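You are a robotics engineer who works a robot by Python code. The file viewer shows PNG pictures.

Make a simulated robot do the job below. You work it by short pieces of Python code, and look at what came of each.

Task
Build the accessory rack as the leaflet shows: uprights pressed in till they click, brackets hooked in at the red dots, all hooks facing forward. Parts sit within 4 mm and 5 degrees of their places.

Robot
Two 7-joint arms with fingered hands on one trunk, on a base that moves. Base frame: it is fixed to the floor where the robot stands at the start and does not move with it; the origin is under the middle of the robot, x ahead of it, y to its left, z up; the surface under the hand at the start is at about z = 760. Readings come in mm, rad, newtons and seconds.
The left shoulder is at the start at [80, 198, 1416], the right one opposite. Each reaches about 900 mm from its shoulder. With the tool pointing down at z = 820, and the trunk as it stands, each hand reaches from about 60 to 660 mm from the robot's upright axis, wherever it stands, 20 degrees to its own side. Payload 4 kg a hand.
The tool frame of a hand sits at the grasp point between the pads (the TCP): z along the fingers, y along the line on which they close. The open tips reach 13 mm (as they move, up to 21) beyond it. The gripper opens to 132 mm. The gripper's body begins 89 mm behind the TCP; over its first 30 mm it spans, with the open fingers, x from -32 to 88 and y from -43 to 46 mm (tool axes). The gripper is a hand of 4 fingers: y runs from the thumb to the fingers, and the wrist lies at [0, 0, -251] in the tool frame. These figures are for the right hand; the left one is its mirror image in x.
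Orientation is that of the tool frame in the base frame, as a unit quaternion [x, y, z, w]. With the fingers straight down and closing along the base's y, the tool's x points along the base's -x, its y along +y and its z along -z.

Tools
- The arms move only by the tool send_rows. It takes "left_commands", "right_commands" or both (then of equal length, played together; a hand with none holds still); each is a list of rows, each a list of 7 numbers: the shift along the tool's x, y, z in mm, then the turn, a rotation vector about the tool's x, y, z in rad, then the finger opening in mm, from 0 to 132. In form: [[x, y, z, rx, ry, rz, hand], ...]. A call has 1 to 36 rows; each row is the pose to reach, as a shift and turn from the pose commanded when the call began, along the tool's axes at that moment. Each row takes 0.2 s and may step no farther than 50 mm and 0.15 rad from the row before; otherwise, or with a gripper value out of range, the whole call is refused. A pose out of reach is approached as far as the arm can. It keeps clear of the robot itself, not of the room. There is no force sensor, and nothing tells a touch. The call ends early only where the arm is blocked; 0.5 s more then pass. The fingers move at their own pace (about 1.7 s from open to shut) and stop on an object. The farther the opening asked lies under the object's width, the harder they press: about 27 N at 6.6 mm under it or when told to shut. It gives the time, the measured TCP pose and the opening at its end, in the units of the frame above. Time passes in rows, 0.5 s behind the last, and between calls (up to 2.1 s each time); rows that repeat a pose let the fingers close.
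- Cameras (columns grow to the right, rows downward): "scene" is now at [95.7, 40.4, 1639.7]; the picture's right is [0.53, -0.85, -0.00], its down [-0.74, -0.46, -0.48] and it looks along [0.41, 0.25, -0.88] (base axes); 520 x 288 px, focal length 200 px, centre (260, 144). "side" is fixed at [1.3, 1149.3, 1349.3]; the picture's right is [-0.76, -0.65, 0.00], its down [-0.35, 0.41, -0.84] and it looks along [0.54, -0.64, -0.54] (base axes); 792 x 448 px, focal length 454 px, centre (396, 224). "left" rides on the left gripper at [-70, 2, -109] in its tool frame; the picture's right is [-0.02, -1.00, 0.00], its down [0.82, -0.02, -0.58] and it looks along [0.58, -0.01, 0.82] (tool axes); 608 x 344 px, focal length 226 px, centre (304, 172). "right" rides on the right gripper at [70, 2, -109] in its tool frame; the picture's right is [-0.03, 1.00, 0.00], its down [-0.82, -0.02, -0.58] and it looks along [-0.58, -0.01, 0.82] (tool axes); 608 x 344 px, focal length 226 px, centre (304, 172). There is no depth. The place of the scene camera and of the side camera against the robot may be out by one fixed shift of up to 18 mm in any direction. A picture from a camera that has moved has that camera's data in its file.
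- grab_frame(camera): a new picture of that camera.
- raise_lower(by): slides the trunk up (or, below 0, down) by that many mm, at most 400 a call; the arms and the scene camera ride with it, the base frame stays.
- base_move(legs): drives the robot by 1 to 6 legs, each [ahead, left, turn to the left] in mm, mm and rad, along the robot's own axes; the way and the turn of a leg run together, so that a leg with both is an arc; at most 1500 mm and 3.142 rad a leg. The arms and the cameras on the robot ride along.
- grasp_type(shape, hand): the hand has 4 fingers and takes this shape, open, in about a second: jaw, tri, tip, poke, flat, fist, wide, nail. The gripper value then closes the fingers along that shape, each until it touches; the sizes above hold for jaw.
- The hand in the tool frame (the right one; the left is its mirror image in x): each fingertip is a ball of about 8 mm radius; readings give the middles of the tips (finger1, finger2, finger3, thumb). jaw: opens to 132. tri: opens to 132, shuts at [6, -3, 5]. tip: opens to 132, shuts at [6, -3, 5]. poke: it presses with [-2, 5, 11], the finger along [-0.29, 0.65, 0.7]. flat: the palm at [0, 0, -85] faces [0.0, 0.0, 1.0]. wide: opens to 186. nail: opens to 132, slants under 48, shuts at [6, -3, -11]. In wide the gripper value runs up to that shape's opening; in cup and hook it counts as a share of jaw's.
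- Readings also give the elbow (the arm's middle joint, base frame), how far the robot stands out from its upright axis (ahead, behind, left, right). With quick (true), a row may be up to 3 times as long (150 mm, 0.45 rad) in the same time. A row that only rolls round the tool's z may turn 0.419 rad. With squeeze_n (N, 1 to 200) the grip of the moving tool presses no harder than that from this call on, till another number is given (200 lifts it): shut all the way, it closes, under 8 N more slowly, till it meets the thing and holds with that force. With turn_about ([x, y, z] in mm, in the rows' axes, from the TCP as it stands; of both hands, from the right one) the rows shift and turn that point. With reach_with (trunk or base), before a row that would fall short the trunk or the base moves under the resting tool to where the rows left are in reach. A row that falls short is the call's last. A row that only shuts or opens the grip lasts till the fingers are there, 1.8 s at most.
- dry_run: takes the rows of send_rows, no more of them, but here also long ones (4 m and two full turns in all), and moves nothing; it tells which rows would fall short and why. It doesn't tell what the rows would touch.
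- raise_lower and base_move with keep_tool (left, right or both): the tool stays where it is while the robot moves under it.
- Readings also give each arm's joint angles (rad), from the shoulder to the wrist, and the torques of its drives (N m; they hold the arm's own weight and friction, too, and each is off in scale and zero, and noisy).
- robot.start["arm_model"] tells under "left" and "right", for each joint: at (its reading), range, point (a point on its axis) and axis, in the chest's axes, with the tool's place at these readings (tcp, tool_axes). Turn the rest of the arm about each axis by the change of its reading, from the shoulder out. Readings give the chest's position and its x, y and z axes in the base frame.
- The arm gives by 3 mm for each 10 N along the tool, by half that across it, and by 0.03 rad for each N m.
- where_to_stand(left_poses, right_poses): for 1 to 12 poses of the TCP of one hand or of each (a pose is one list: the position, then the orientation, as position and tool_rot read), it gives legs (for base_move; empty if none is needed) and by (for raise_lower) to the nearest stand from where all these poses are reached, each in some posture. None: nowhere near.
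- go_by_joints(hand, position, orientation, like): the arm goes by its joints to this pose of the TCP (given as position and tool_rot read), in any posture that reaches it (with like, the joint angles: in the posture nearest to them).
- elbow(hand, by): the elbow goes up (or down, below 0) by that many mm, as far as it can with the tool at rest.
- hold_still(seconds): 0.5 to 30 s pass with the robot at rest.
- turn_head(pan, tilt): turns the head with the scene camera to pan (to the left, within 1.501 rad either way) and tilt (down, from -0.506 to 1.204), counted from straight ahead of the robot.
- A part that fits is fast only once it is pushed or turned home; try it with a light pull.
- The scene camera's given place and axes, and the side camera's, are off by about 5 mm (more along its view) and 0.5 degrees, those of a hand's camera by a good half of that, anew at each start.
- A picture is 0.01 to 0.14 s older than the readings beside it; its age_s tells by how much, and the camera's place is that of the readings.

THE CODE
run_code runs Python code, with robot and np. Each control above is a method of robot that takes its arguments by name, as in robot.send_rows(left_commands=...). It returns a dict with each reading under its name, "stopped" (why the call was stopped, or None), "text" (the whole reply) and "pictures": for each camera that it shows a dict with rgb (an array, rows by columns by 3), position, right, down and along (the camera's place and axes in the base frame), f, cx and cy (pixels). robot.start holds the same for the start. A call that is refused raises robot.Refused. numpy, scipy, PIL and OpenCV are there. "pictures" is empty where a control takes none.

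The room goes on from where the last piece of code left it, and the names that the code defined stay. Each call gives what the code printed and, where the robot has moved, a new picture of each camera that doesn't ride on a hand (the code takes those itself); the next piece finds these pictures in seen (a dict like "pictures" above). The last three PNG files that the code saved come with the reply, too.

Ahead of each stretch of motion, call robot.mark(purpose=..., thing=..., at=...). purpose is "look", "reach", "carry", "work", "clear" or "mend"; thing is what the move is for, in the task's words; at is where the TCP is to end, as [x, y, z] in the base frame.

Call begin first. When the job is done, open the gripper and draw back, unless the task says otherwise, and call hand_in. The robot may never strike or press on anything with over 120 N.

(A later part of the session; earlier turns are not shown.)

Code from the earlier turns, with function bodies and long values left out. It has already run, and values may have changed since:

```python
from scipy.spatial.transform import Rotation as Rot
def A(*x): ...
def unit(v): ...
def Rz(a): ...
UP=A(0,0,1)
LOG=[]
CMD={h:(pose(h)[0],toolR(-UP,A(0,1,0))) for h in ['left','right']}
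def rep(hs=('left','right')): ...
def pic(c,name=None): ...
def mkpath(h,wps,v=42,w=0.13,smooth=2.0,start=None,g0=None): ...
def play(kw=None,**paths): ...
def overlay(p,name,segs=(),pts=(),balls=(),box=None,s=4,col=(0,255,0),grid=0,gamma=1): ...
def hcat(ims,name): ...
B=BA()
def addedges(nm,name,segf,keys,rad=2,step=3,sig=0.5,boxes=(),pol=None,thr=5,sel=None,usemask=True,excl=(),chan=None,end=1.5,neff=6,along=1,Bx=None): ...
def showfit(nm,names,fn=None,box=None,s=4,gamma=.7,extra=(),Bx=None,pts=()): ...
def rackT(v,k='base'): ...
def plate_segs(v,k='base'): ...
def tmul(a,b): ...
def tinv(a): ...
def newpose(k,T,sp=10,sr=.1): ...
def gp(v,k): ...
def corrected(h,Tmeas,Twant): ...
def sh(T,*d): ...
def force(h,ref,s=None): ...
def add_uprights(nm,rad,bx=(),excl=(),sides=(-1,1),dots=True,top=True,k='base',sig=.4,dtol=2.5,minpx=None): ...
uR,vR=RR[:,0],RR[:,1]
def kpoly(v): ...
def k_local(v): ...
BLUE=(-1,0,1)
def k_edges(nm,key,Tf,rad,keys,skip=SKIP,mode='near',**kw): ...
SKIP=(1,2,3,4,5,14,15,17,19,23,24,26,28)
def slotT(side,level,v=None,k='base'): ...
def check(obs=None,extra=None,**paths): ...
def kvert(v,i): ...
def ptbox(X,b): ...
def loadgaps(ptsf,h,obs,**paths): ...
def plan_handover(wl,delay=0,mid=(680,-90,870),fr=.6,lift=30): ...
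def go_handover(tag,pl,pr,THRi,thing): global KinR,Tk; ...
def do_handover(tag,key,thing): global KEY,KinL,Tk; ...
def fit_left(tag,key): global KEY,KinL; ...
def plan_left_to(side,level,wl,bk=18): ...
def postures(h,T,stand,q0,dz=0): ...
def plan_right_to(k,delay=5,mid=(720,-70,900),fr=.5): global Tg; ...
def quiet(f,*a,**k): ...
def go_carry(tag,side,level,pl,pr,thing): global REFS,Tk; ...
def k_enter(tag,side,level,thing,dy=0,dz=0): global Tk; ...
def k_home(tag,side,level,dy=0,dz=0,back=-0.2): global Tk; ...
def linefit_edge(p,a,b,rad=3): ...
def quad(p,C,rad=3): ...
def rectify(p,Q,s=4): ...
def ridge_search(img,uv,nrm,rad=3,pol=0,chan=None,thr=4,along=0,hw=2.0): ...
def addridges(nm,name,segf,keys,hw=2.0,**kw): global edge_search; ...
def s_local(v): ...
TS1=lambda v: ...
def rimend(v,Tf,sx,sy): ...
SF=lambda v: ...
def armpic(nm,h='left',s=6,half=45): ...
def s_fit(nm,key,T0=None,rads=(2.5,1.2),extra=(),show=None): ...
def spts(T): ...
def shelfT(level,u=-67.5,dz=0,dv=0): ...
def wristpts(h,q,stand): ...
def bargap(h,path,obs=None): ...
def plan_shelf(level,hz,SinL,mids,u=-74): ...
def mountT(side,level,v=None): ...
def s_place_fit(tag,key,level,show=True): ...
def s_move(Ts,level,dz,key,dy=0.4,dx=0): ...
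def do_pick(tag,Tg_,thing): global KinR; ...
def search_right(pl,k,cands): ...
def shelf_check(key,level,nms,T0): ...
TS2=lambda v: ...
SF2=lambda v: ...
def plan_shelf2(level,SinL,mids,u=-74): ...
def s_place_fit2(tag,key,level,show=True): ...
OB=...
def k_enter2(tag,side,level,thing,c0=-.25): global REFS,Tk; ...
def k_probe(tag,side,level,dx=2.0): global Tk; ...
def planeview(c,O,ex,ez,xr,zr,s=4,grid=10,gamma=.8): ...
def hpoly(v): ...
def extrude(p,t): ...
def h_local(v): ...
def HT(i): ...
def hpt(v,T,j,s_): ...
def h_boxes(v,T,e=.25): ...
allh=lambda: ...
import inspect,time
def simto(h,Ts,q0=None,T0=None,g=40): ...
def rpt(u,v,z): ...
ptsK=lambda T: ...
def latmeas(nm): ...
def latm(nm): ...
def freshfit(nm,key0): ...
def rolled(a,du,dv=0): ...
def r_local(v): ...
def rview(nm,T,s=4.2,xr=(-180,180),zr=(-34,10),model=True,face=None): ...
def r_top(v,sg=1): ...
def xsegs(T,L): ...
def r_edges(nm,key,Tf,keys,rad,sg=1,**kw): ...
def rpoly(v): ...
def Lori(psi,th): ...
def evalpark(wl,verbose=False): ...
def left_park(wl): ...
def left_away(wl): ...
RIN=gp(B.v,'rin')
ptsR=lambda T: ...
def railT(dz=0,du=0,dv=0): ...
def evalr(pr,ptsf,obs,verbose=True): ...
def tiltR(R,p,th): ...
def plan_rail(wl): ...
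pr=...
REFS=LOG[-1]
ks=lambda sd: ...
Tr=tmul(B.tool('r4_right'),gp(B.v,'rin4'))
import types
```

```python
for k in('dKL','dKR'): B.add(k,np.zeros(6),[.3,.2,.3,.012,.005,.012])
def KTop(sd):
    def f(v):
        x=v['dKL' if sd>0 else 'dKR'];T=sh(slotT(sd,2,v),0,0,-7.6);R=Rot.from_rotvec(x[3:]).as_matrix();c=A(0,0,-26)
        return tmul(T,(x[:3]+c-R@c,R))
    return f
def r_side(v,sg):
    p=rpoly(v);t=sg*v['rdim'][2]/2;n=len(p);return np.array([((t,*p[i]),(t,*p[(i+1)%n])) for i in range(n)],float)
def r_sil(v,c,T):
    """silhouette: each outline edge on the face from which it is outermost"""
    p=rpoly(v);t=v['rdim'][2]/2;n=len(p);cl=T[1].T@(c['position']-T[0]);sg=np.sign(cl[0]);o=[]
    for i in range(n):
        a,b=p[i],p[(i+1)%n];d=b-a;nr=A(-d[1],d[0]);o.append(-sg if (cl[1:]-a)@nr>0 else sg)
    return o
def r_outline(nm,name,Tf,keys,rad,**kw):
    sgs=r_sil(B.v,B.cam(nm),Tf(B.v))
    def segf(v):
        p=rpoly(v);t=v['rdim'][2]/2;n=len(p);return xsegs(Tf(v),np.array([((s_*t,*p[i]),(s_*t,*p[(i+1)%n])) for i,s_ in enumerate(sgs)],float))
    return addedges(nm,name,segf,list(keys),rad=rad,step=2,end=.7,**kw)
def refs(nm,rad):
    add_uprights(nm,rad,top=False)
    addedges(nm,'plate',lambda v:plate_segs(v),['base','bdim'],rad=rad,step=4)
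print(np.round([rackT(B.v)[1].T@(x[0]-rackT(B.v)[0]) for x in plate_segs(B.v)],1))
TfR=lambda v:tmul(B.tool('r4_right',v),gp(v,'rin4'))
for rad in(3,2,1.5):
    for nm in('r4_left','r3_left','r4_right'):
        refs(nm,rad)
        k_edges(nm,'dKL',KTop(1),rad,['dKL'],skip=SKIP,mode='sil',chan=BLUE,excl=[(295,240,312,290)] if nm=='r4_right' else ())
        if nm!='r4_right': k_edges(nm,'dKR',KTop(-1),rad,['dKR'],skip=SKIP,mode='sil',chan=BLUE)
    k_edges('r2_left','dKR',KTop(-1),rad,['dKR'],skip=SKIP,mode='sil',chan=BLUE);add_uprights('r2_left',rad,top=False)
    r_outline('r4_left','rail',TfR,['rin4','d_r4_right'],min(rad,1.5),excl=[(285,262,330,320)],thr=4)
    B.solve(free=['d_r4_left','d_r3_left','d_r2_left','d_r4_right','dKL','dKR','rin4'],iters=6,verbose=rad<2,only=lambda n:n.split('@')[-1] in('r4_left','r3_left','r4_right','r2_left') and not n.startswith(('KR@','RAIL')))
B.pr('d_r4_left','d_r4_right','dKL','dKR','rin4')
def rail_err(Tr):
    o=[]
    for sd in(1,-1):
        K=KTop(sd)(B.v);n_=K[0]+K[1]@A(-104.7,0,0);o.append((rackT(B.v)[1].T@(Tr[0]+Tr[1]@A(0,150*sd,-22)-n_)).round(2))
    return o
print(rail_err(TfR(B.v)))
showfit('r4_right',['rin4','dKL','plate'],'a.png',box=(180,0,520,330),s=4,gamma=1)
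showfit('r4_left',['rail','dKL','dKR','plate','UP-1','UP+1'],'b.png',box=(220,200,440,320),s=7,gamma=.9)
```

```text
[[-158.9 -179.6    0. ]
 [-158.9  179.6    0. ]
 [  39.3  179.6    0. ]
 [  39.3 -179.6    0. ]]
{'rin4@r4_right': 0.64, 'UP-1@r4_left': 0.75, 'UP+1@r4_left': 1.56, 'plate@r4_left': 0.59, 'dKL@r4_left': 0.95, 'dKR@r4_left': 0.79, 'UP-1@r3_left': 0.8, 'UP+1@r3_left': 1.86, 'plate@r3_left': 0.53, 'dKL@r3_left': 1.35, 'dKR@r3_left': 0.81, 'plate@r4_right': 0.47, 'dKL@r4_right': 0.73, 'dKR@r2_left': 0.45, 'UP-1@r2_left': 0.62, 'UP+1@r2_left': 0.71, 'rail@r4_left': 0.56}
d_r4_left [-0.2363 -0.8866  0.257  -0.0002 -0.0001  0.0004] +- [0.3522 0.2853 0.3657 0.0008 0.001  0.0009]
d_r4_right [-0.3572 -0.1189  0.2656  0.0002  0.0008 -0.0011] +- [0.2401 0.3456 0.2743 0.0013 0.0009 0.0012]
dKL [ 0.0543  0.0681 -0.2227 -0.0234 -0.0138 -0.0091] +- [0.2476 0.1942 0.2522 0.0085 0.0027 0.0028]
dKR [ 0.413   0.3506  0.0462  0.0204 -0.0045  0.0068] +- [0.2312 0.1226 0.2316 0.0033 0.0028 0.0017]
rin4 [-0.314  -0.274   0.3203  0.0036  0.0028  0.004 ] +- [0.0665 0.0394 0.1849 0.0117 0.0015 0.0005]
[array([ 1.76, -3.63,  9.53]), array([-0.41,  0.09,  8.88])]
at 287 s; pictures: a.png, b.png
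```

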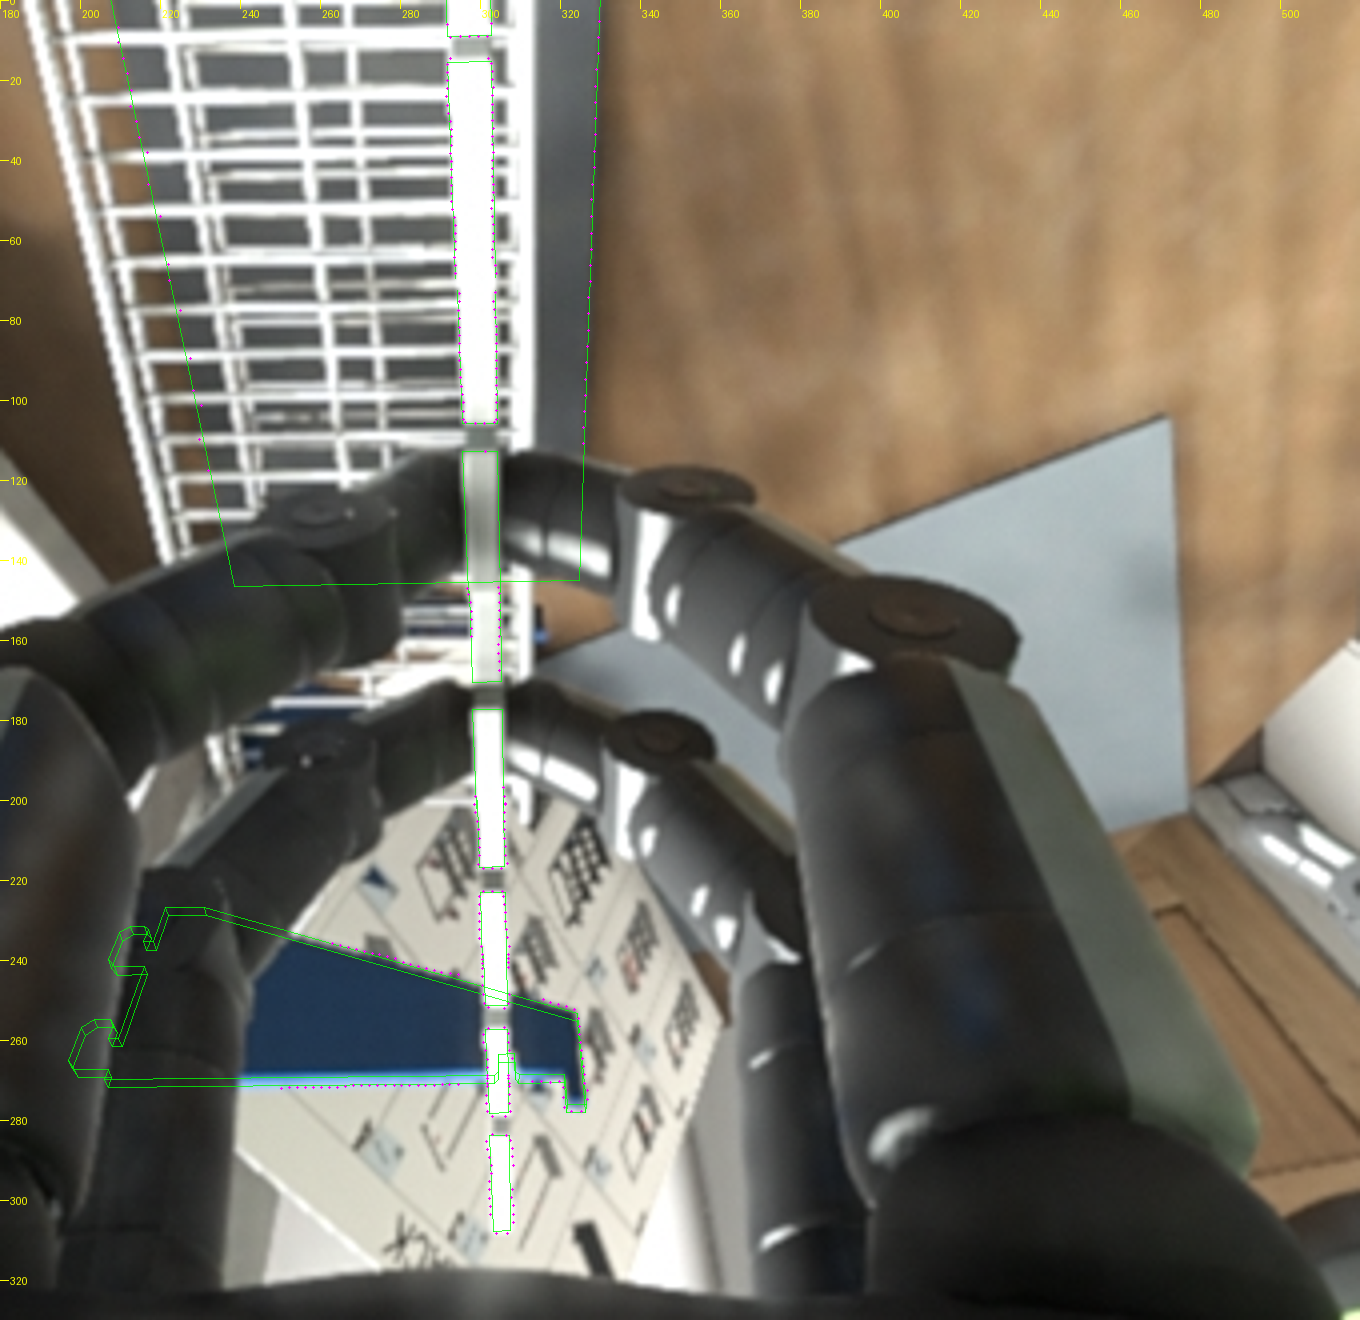

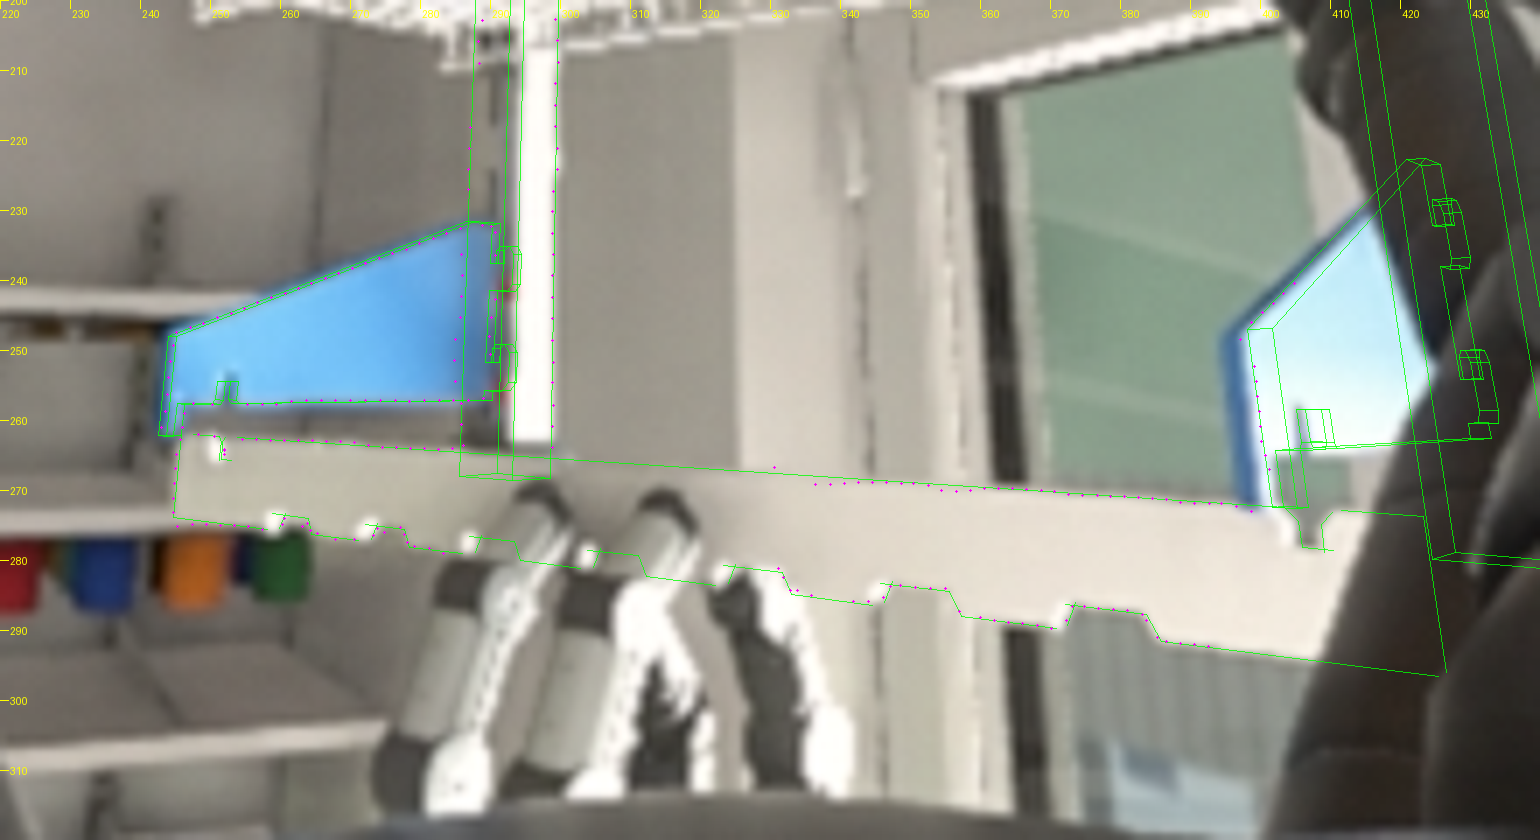

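```python
def kl_segs(v):
    L=k_local(v);n=len(kpoly(v));return xsegs(KTop(1)(v),L[[9,10,0,n+9,n+10]])
B.v['dKL'][:]=[0,0,0,0,-.005,.022];B.v['d_r4_left'][:]=0;B.v['d_r3_left'][:]=0
B.sg['dKL'][5]=.02
only4=lambda n:n.split('@')[-1] in('r4_left','r3_left','r4_right','r2_left') and not n.startswith(('KR@','RAIL','UP+1@r4_left','UP+1@r3_left'))
for rad in(1.5,1.3,1.2):
    for nm in('r4_left','r3_left'):
        refs(nm,2);addedges(nm,'dKL',kl_segs,['dKL'],rad=rad,step=1.5,usemask=False,excl=[(413,200,460,320)],sig=.35)
        k_edges(nm,'dKR',KTop(-1),rad+.5,['dKR'],skip=SKIP,mode='sil',chan=(-.6,.2,1))
    k_edges('r4_right','dKL',KTop(1),rad,['dKL'],skip=SKIP,mode='sil',excl=[(295,240,312,290)])
    r_outline('r4_left','rail',TfR,['rin4','d_r4_right'],min(rad,1.5),excl=[(285,262,360,320),(410,200,460,320)],thr=4,usemask=False)
    B.solve(free=['d_r4_left','d_r3_left','d_r2_left','d_r4_right','dKL','dKR','rin4'],iters=6,verbose=rad<1.25,only=only4)
B.pr('d_r4_left','d_r4_right','dKL','dKR','rin4')
print(rail_err(TfR(B.v)))
for sd in(1,-1): K=KTop(sd)(B.v);print(rackT(B.v)[1].T@(K[0]+K[1]@A(-104.7,0,0)-rackT(B.v)[0]))
hcat([showfit('r4_left',['rail','dKL'],None,box=(380,222,430,300),s=14,gamma=.9,extra=[tuple(x) for x in xsegs(KTop(1)(B.v),k_local(B.v))[2:5]]),showfit('r4_left',['rail','dKR'],None,box=(236,222,296,300),s=14,gamma=.9)],'b.png')
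showfit('r4_right',['rin4','dKL'],'a.png',box=(270,235,340,315),s=12,gamma=1)
```

```text
{'rin4@r4_right': 0.63, 'plate@r4_right': 0.49, 'dKR@r2_left': 0.46, 'UP-1@r2_left': 0.63, 'UP+1@r2_left': 0.71, 'UP-1@r4_left': 0.98, 'plate@r4_left': 0.74, 'dKL@r4_left': 0.37, 'dKR@r4_left': 0.83, 'UP-1@r3_left': 1.12, 'plate@r3_left': 0.66, 'dKL@r3_left': 0.35, 'dKR@r3_left': 1.04, 'dKL@r4_right': 0.57, 'rail@r4_left': 0.54}
d_r4_left [ 0.0138 -0.8948  0.145  -0.0003  0.0007 -0.0001] +- [0.3537 0.2896 0.3479 0.0008 0.001  0.0009]
d_r4_right [-0.4375 -0.3964 -0.2633 -0.0021  0.0011  0.0003] +- [0.2386 0.3088 0.2667 0.0012 0.0009 0.0012]
dKL [-0.0645 -0.0553 -0.1315 -0.0155 -0.0033  0.0295] +- [0.2452 0.1915 0.2373 0.0062 0.0025 0.0027]
dKR [ 0.2977  0.3205  0.1206  0.0208 -0.003   0.0066] +- [0.2311 0.1218 0.23   0.0033 0.0029 0.0017]
rin4 [-0.2957 -0.2702  0.146   0.0045  0.0005  0.0039] +- [0.0666 0.0391 0.1844 0.0116 0.0014 0.0005]
[array([1.42, 0.45, 7.96]), array([-0.1 , -0.18,  8.28])]
[-114.067  148.998  325.248]
[-113.29  -150.372  325.765]
at 287 s; pictures: b.png, a.png
```

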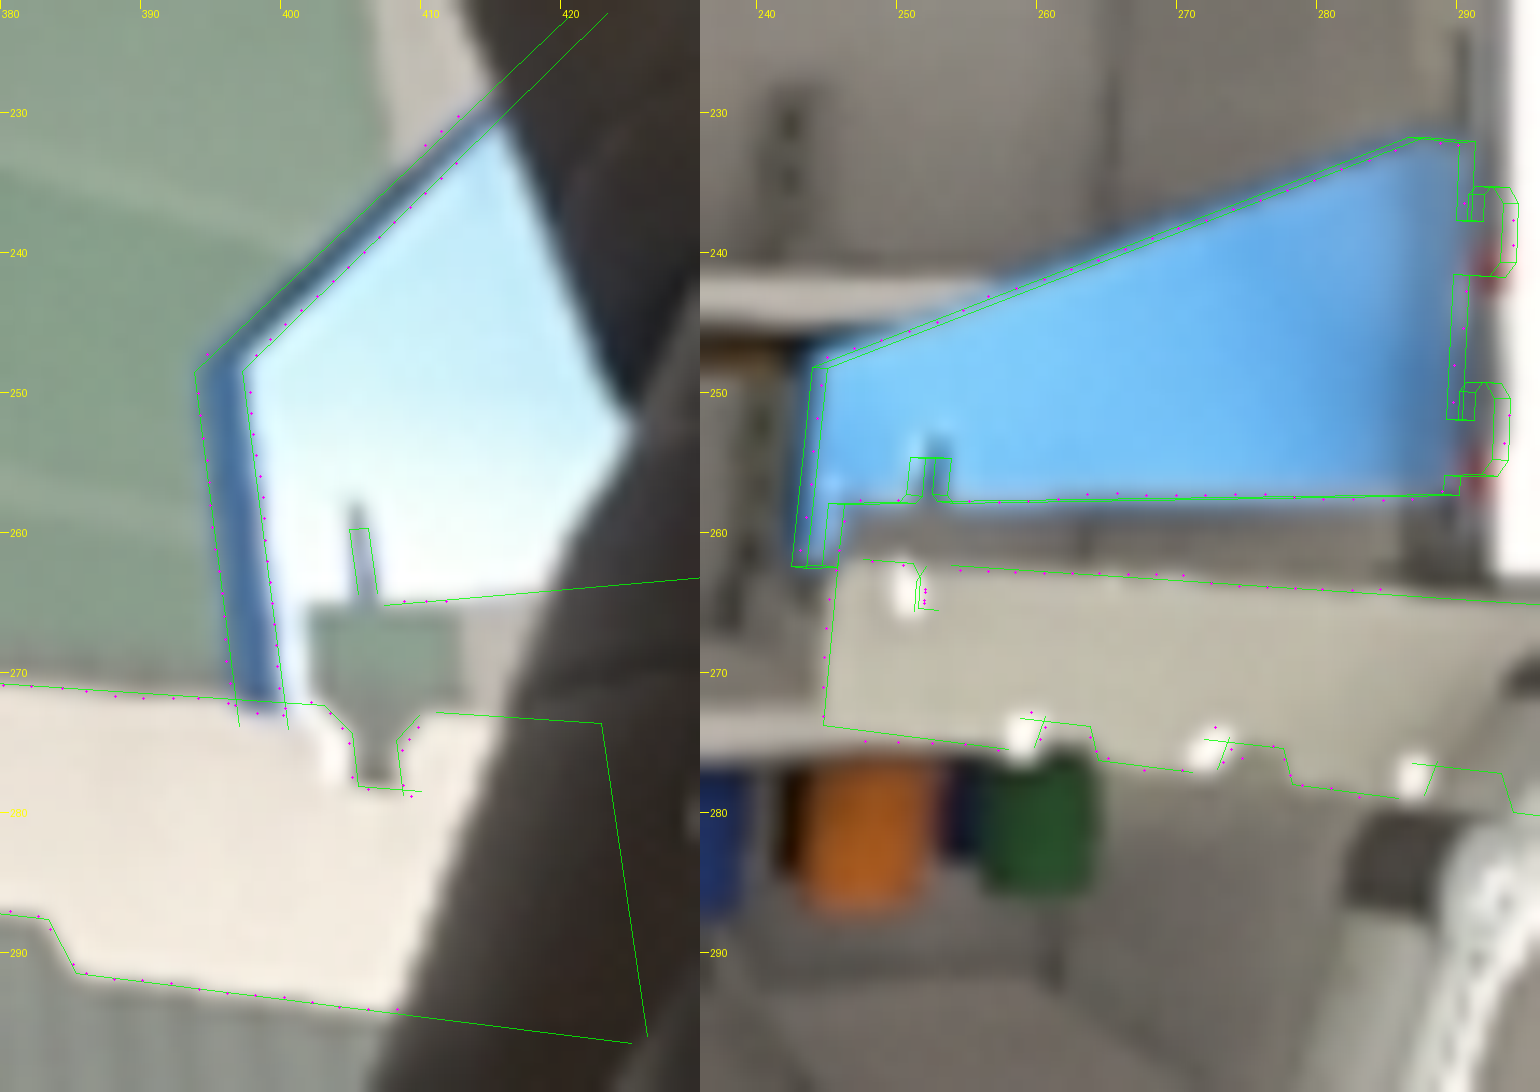

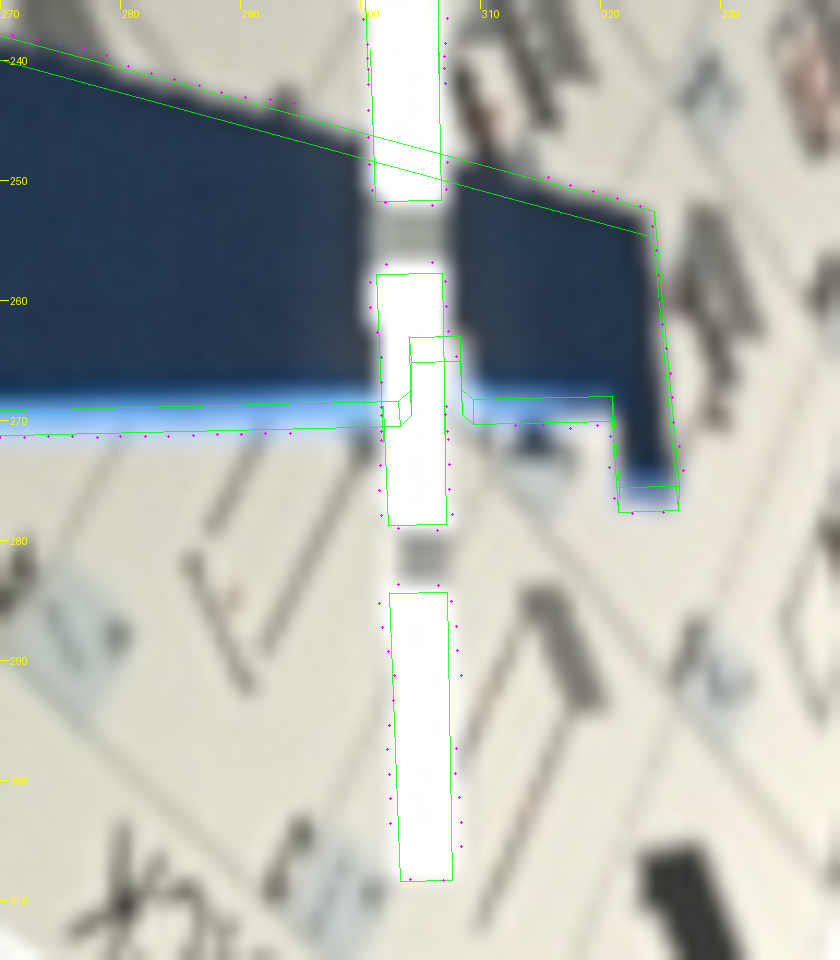

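```python
def railT(dz=0,du=0,dv=0):
    a,b=[KTop(sd)(B.v)[0]+KTop(sd)(B.v)[1]@A(-104.7,0,0) for sd in(1,-1)];Y=unit(a-b);X=unit(np.cross(Y,UP));Z=np.cross(X,Y)
    return ((a+b)/2+Z*(10+dz)+X*du+Y*dv,np.c_[X,Y,Z])
def rail_goto(Tr,dz,du=0,dv=0,key='rin4',roll=False):
    Tw=railT(dz,du,dv)
    if not roll:   # keep the lean of the rail about its own axis
        Y=Tw[1][:,1];X=unit(np.cross(Y,Tr[1][:,2]));R=np.c_[X,Y,np.cross(X,Y)];Tw=(Tw[0]+Tw[1]@A(0,0,-16)-R@A(0,0,-16),R)
    Kin=gp(B.v,key);return corrected('right',tmul(Tr,tinv(Kin)),tmul(Tw,tinv(Kin)))
def rail_fit(tag,Kin0,held=True):
    for c in('right','left'): pic(c,tag+'_'+c);B.usepic(tag+'_'+c)
    key='rin_'+tag;newpose(key,Kin0,1.5,.015);nr,nl=tag+'_right',tag+'_left'
    Tf=lambda v:tmul(B.tool(nr,v),gp(v,key))
    B.v['d_'+nl][:]=B.v['d_r4_left']
    for rad in(2,1.5,1.2):
        r_edges(nr,key,Tf,[key],rad);refs(nr,2);refs(nl,2)
        k_edges(nr,'dKL',KTop(1),rad,['dKL'],skip=SKIP,mode='sil',excl=[(295,225,312,300)])
        addedges(nl,'dKL',kl_segs,['dKL'],rad=rad,step=1.5,usemask=False,excl=[(413,200,460,320),(403,255,460,320)],sig=.35)
        k_edges(nl,'dKR',KTop(-1),rad+.5,['dKR'],skip=SKIP,mode='sil',chan=(-.6,.2,1))
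        r_outline(nl,'rail',Tf,[key,'d_'+nr],min(rad,1.5),excl=[(285,245,360,320),(410,200,460,320),(236,240,262,262)],thr=4,usemask=False)
        B.solve(free=['d_'+nl,'d_'+nr,key],iters=6,verbose=False,only=lambda n:n.split('@')[-1] in(nl,nr) and not n.startswith('UP+1@'+nl))
    B.pr(key);Tr=Tf(B.v);print('ends (left,right)',rail_err(Tr))
    hcat([showfit(nl,['rail','dKL'],None,box=(380,222,430,300),s=11,gamma=.9),showfit(nl,['rail','dKR'],None,box=(236,222,286,300),s=11,gamma=.9),overlay(B.cam(nr),None,box=(285,230,335,308),s=11)],'b.png')
    return Tr,key
Tr=TfR(B.v);T1=rail_goto(Tr,7.5);print(T1[0]-CMD['right'][0],Rot.from_matrix(T1[1]@CMD['right'][1].T).as_rotvec())
pC=CMD['right'][0];d=T1[0]-pC
robot.mark(purpose='carry',thing='rail',at=rail_goto(Tr,0)[0].tolist())
r=play(right=[(pC+d*A(1,1,.35),T1[1],0),(pC+d*A(1,1,.75),T1[1],0),(*T1,0)]);print('F',force('right',REFS))
Tr,RK=rail_fit('r5',gp(B.v,'rin4'))
```

```text
[ -0.658  -0.033 -12.619] [ 0.001 -0.     0.005]
F [-0.1  0.2  0.2]
rin_r5 [ 0.3399 -0.0037 -0.6547  0.0018  0.0036  0.0003] +- [0.0652 0.0375 0.1835 0.0105 0.0014 0.0005]
ends (left,right) [array([ 1.29,  1.04, -4.51]), array([-0.52,  0.42, -4.09])]
at 288 s; pictures: scene, side, b.png
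```

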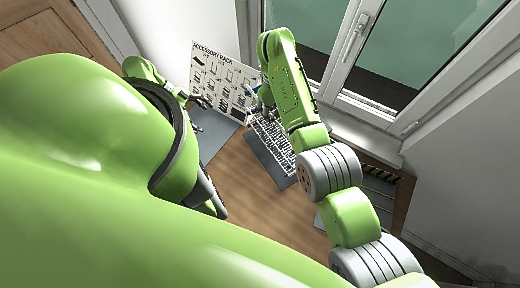

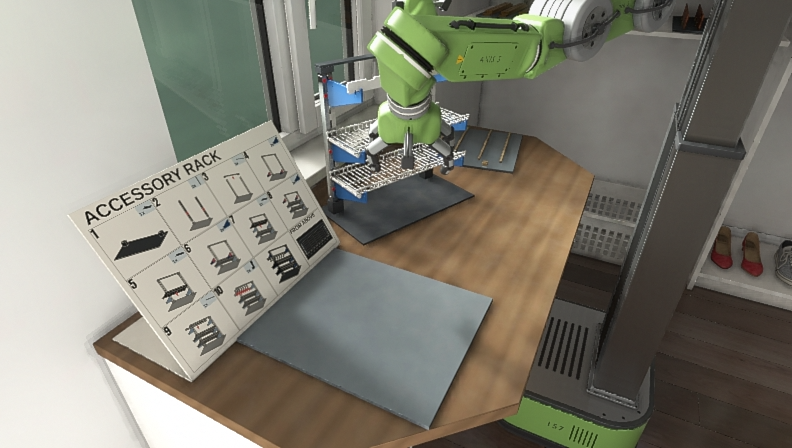

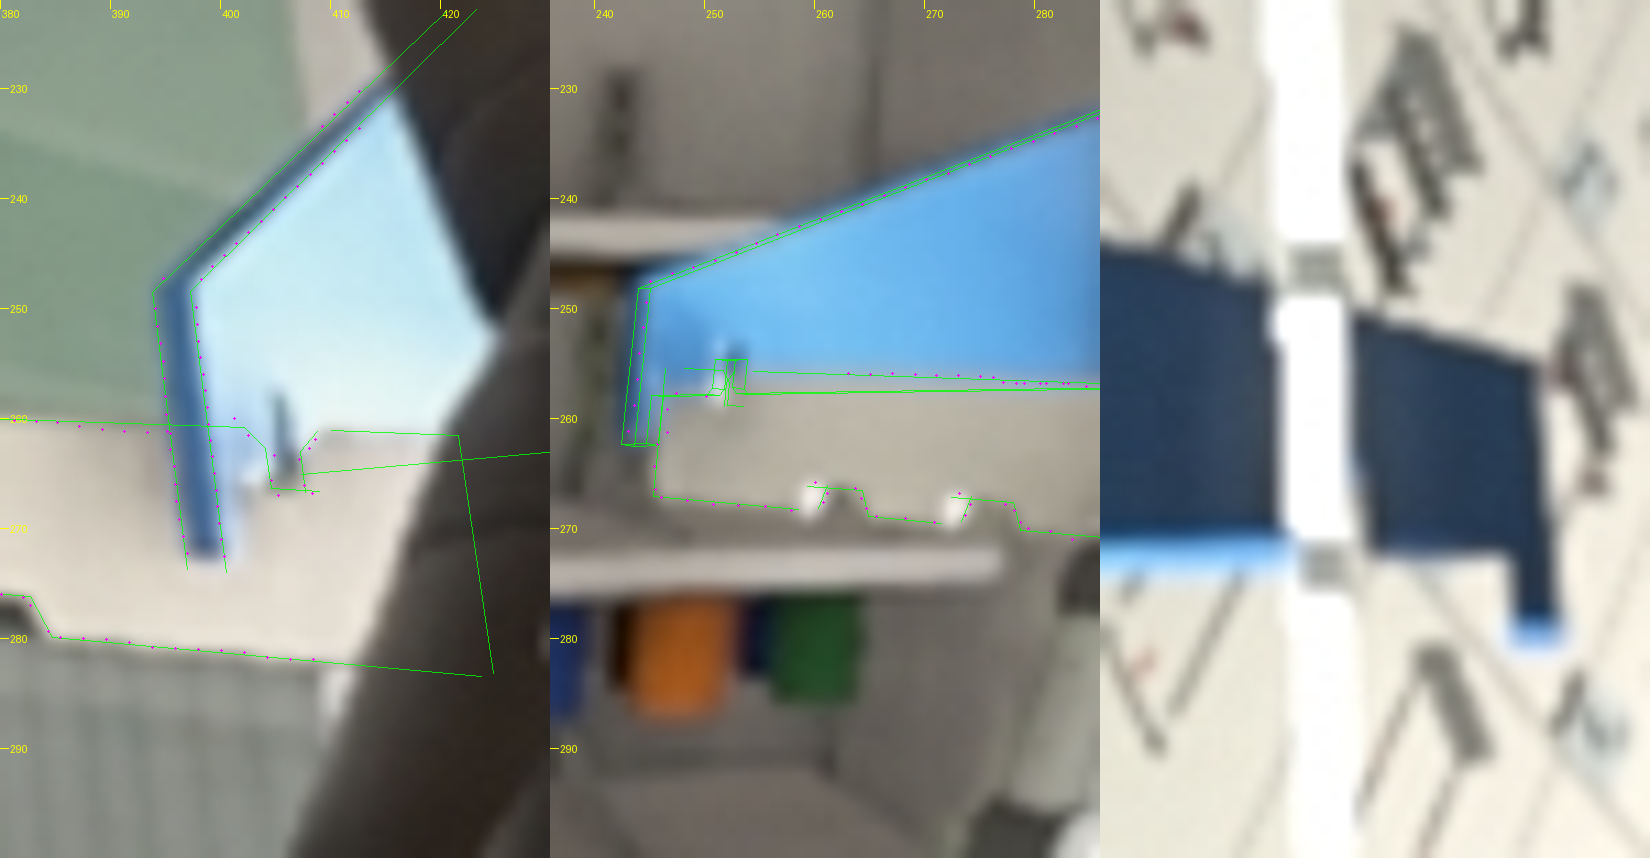

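```python
rep(('right',))
for l in LOG[-2:]:
    R=Rot.from_quat(l['right_tool_rot']).as_matrix();print(A(l['right_position'])@uR,A(l['right_position'])@vR,Rot.from_matrix(R@CMD['right'][1].T).as_rotvec(),l['right_joint angles'],l['right_joint torques'])
B.pr('d_r4_right','d_r5_right','d_r5_left')
print([Rot.from_matrix(B.tool(n)[1]@CMD['right'][1].T).as_rotvec() for n in('r4_right','r5_right')])
hcat([overlay(B.cam(n),None,box=(270,0,345,320),s=4,grid=20) for n in('r4_right','r5_right')],'a.png')
```

```text
right at [ 590.8  379.5 1106.4] off [-0.6 -1.  -0.3] rot off [ 0.    -0.002 -0.005] w 0.0 q [-0.86  0.67  0.75  0.44  2.26  2.36  0.4 ]
t 288.3 stand [ 204.1     37.4      0.245 1428.4  ]
507.05821004105604 486.84814021413325 [ 0.    -0.002 -0.005] [-0.853, 0.677, 0.787, 0.412, 2.236, 2.395, 0.379] [0.66, 19.91, 13.22, 6.81, 0.13, -0.02, -0.1]
506.17522894246434 486.6739438320524 [ 0.    -0.002 -0.005] [-0.855, 0.67, 0.754, 0.435, 2.258, 2.363, 0.401] [0.79, 19.27, 13.37, 6.81, 0.1, -0.07, 0.04]
d_r4_right [-0.4375 -0.3964 -0.2633 -0.0021  0.0011  0.0003] +- 
d_r5_right [ 0.8321  0.2029  0.4162  0.001  -0.     -0.0005] +- [0.1835 0.2409 0.2003 0.0011 0.0009 0.0011]
d_r5_left [-0.1392 -0.9486  0.0357 -0.0005 -0.0003  0.0002] +- [0.3382 0.1936 0.2828 0.0007 0.001  0.0008]
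[array([-0.003, -0.001, -0.005]), array([ 0.   , -0.002, -0.006])]
at 288 s; pictures: a.png
```

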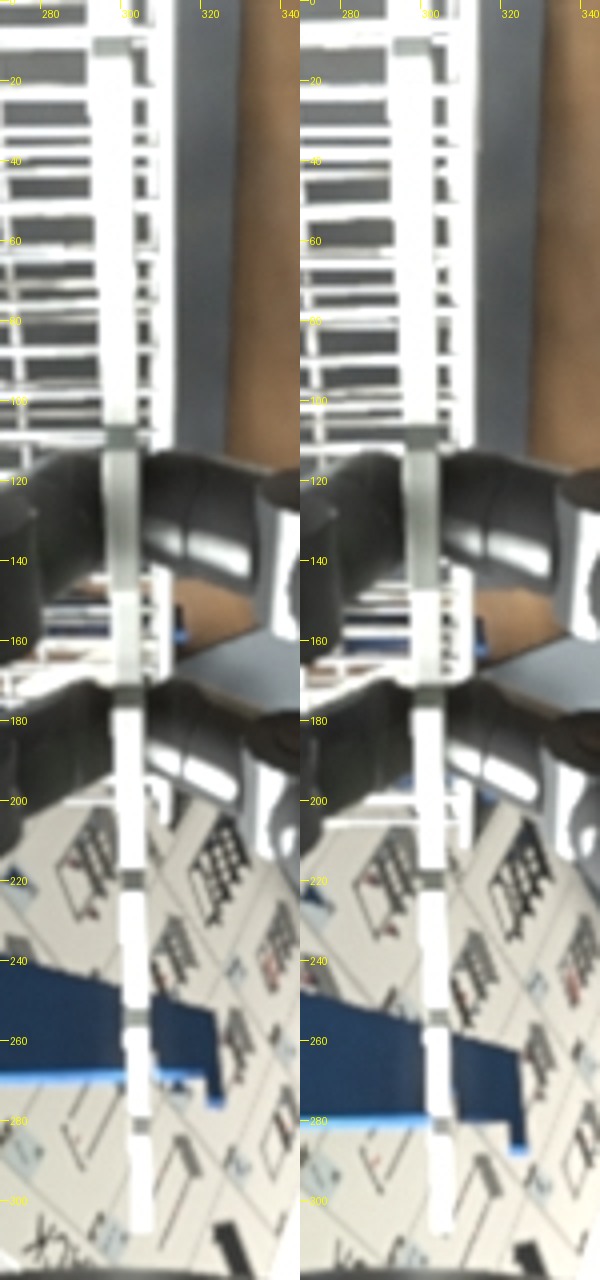

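```python
pC,RC=CMD['right'];R1=Rz(.006)@RC;d=-.4*uR-.5*vR
r=play(right=[(pC+d+A(0,0,-.6),R1,0),(pC+d+A(0,0,-2.4),R1,0),(pC+d+A(0,0,-4.4),R1,0)]);print('F',force('right',REFS));rep(('right',))
Tr,RK=rail_fit('r6',gp(B.v,RK))
```

```text
F [ 0.6  0.7 -0.4]
right at [ 592.2  378.9 1102.3] off [ 1.3 -1.2  0. ] rot off [-0.001 -0.003 -0.001] w 0.0 q [-0.86  0.66  0.75  0.44  2.26  2.35  0.4 ]
t 289.3 stand [ 204.2     37.4      0.245 1428.4  ]
rin_r6 [-0.2081 -0.0234  0.3731 -0.0003  0.0005  0.0033] +- [0.0635 0.0369 0.187  0.0104 0.0015 0.0005]
ends (left,right) [array([ -0.05,   1.17, -10.09]), array([-0.22,  0.55, -8.69])]
at 289 s; pictures: scene, side, b.png
```

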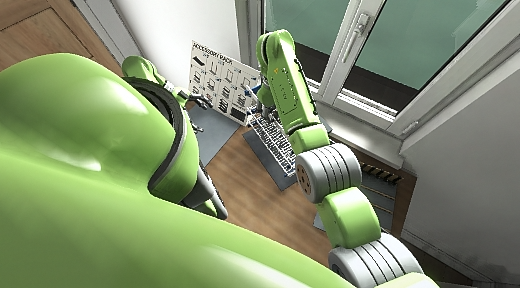

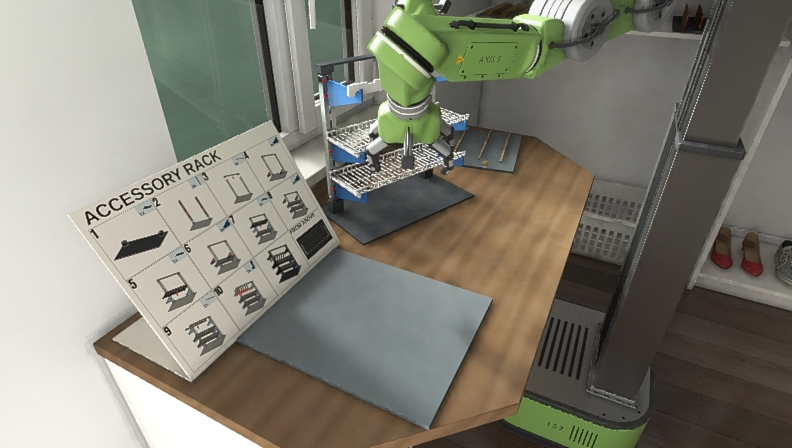

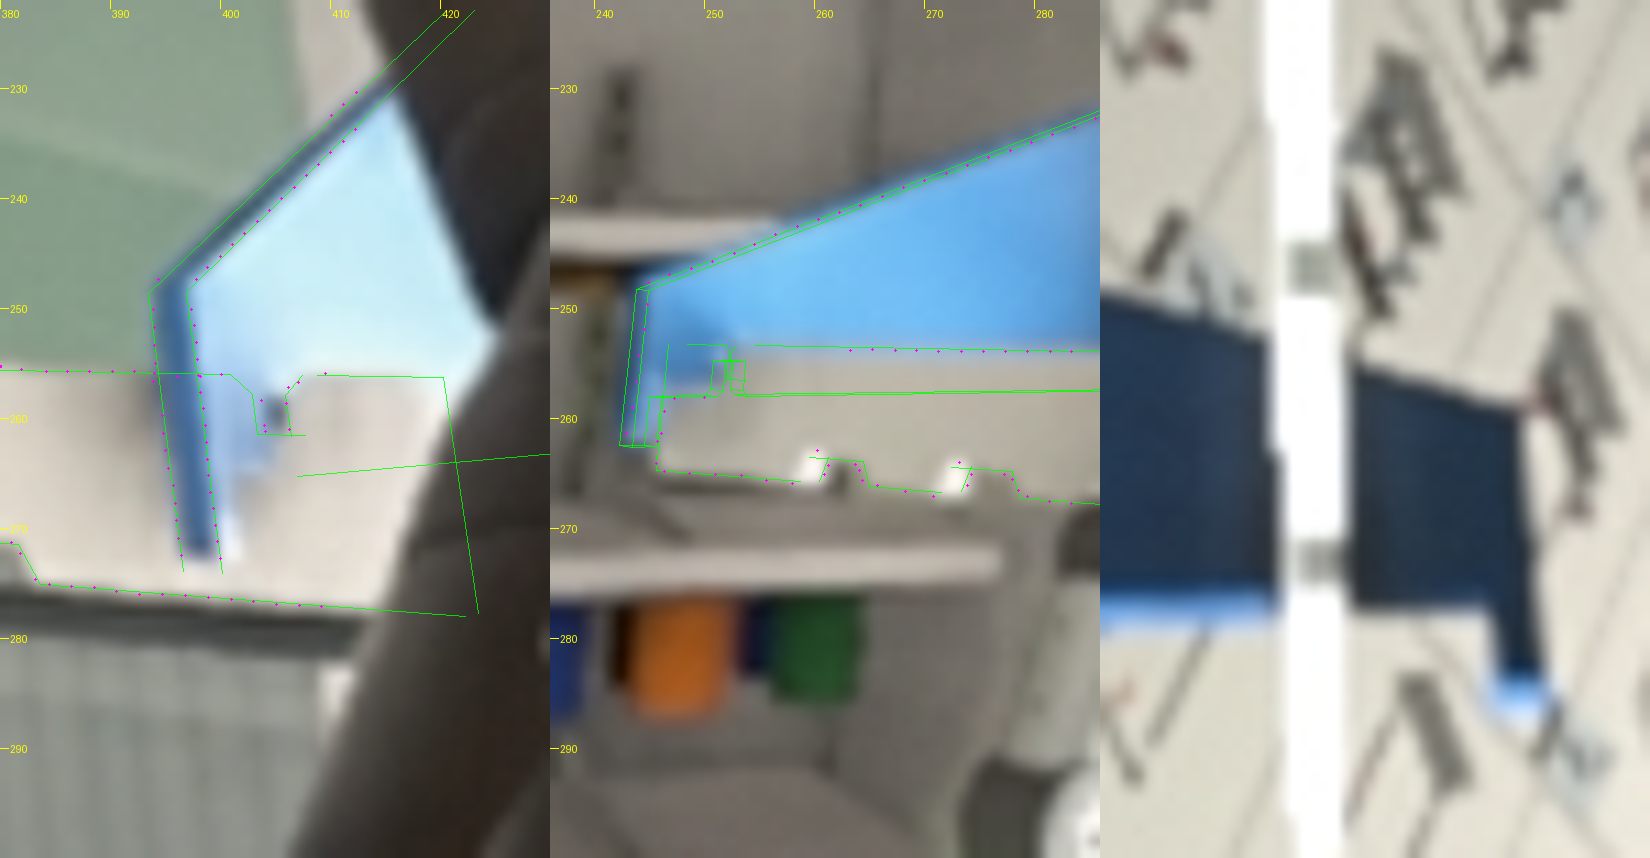

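```python
pC,RC=CMD['right']
r=play(right=[(pC+A(0,0,-2.3)-.1*vR,RC,0),(pC+A(0,0,-4.6)-.2*vR,RC,0)]);print('F',force('right',REFS));rep(('right',))
Tr,RK=rail_fit('r7',gp(B.v,RK))
```

```text
F [-0.7 -0.5  0.6]
right at [ 591.   378.6 1097.7] off [ 0.1 -1.3  0. ] rot off [-0.004 -0.    -0.004] w 0.0 q [-0.86  0.66  0.74  0.45  2.27  2.34  0.41]
t 290.0 stand [ 203.9     37.4      0.245 1428.4  ]
rin_r7 [-0.1553 -0.0169  0.388  -0.0012 -0.0013 -0.0003] +- [0.0608 0.0373 0.1744 0.0105 0.0014 0.0005]
ends (left,right) [array([  0.15,   0.55, -13.97]), array([ -0.2 ,  -0.08, -12.51])]
at 290 s; pictures: scene, side, b.png
```

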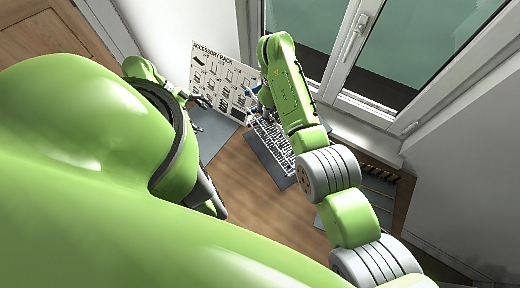

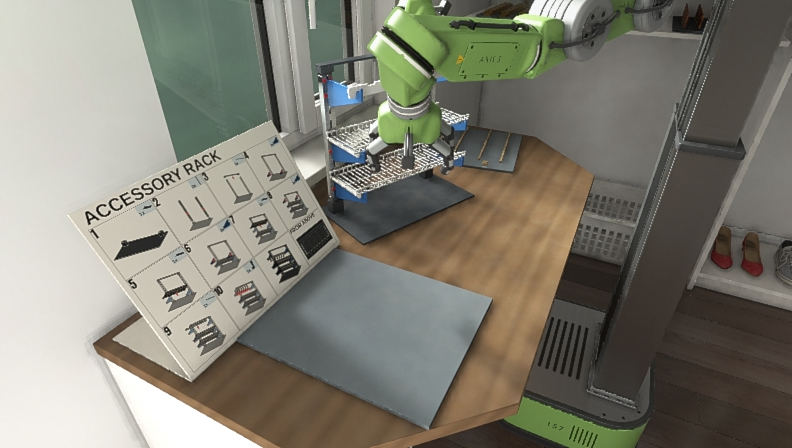

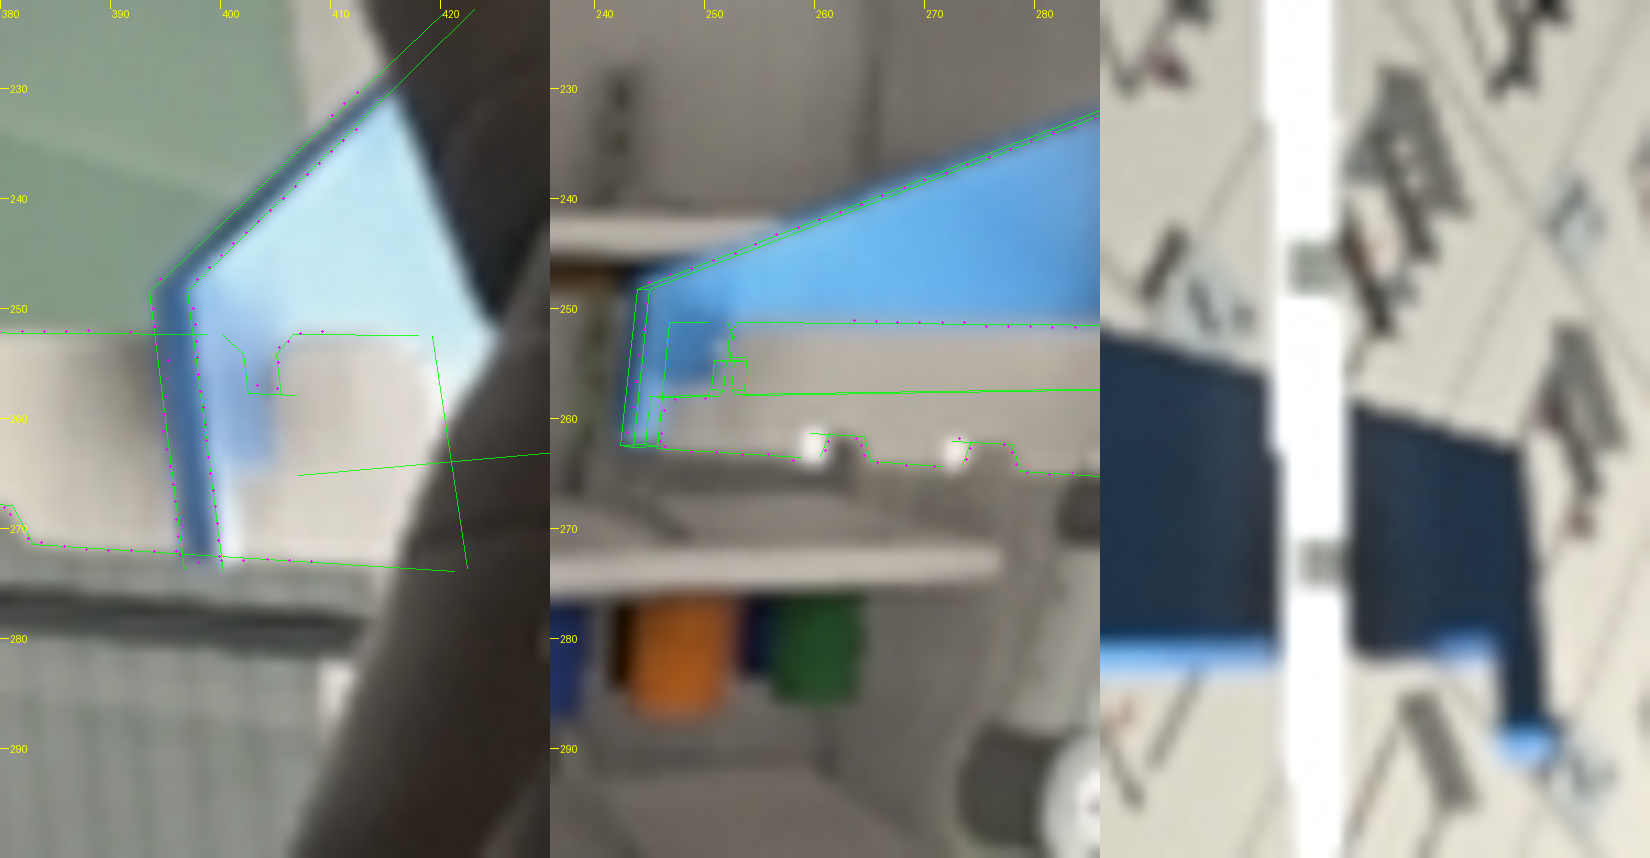

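```python
pC,RC=CMD['right'];R1=Rot.from_rotvec(uR*.004).as_matrix()@RC
robot.mark(purpose='work',thing='rail',at=(pC+A(0,0,-2.4)).tolist())
r=play(right=[(pC+A(0,0,-1.3),R1,0),(pC+A(0,0,-2.4),R1,0)]);print('F',force('right',REFS));rep(('right',))
Tr,RK=rail_fit('r8',gp(B.v,RK))
```

```text
F [-1.2  0.   2.4]
right at [ 591.7  378.9 1096.4] off [ 0.8 -1.   1.1] rot off [-0.007 -0.001 -0.004] w 0.0 q [-0.85  0.66  0.74  0.45  2.27  2.34  0.41]
t 290.6 stand [ 203.7     37.3      0.245 1428.5  ]
rin_r8 [ 0.1701  0.0294 -0.2464  0.0006 -0.0046  0.0005] +- [0.0713 0.0366 0.1812 0.0104 0.0015 0.0005]
ends (left,right) [array([  0.38,   0.33, -14.64]), array([ -0.48,  -0.3 , -14.85])]
at 291 s; pictures: scene, side, b.png
```

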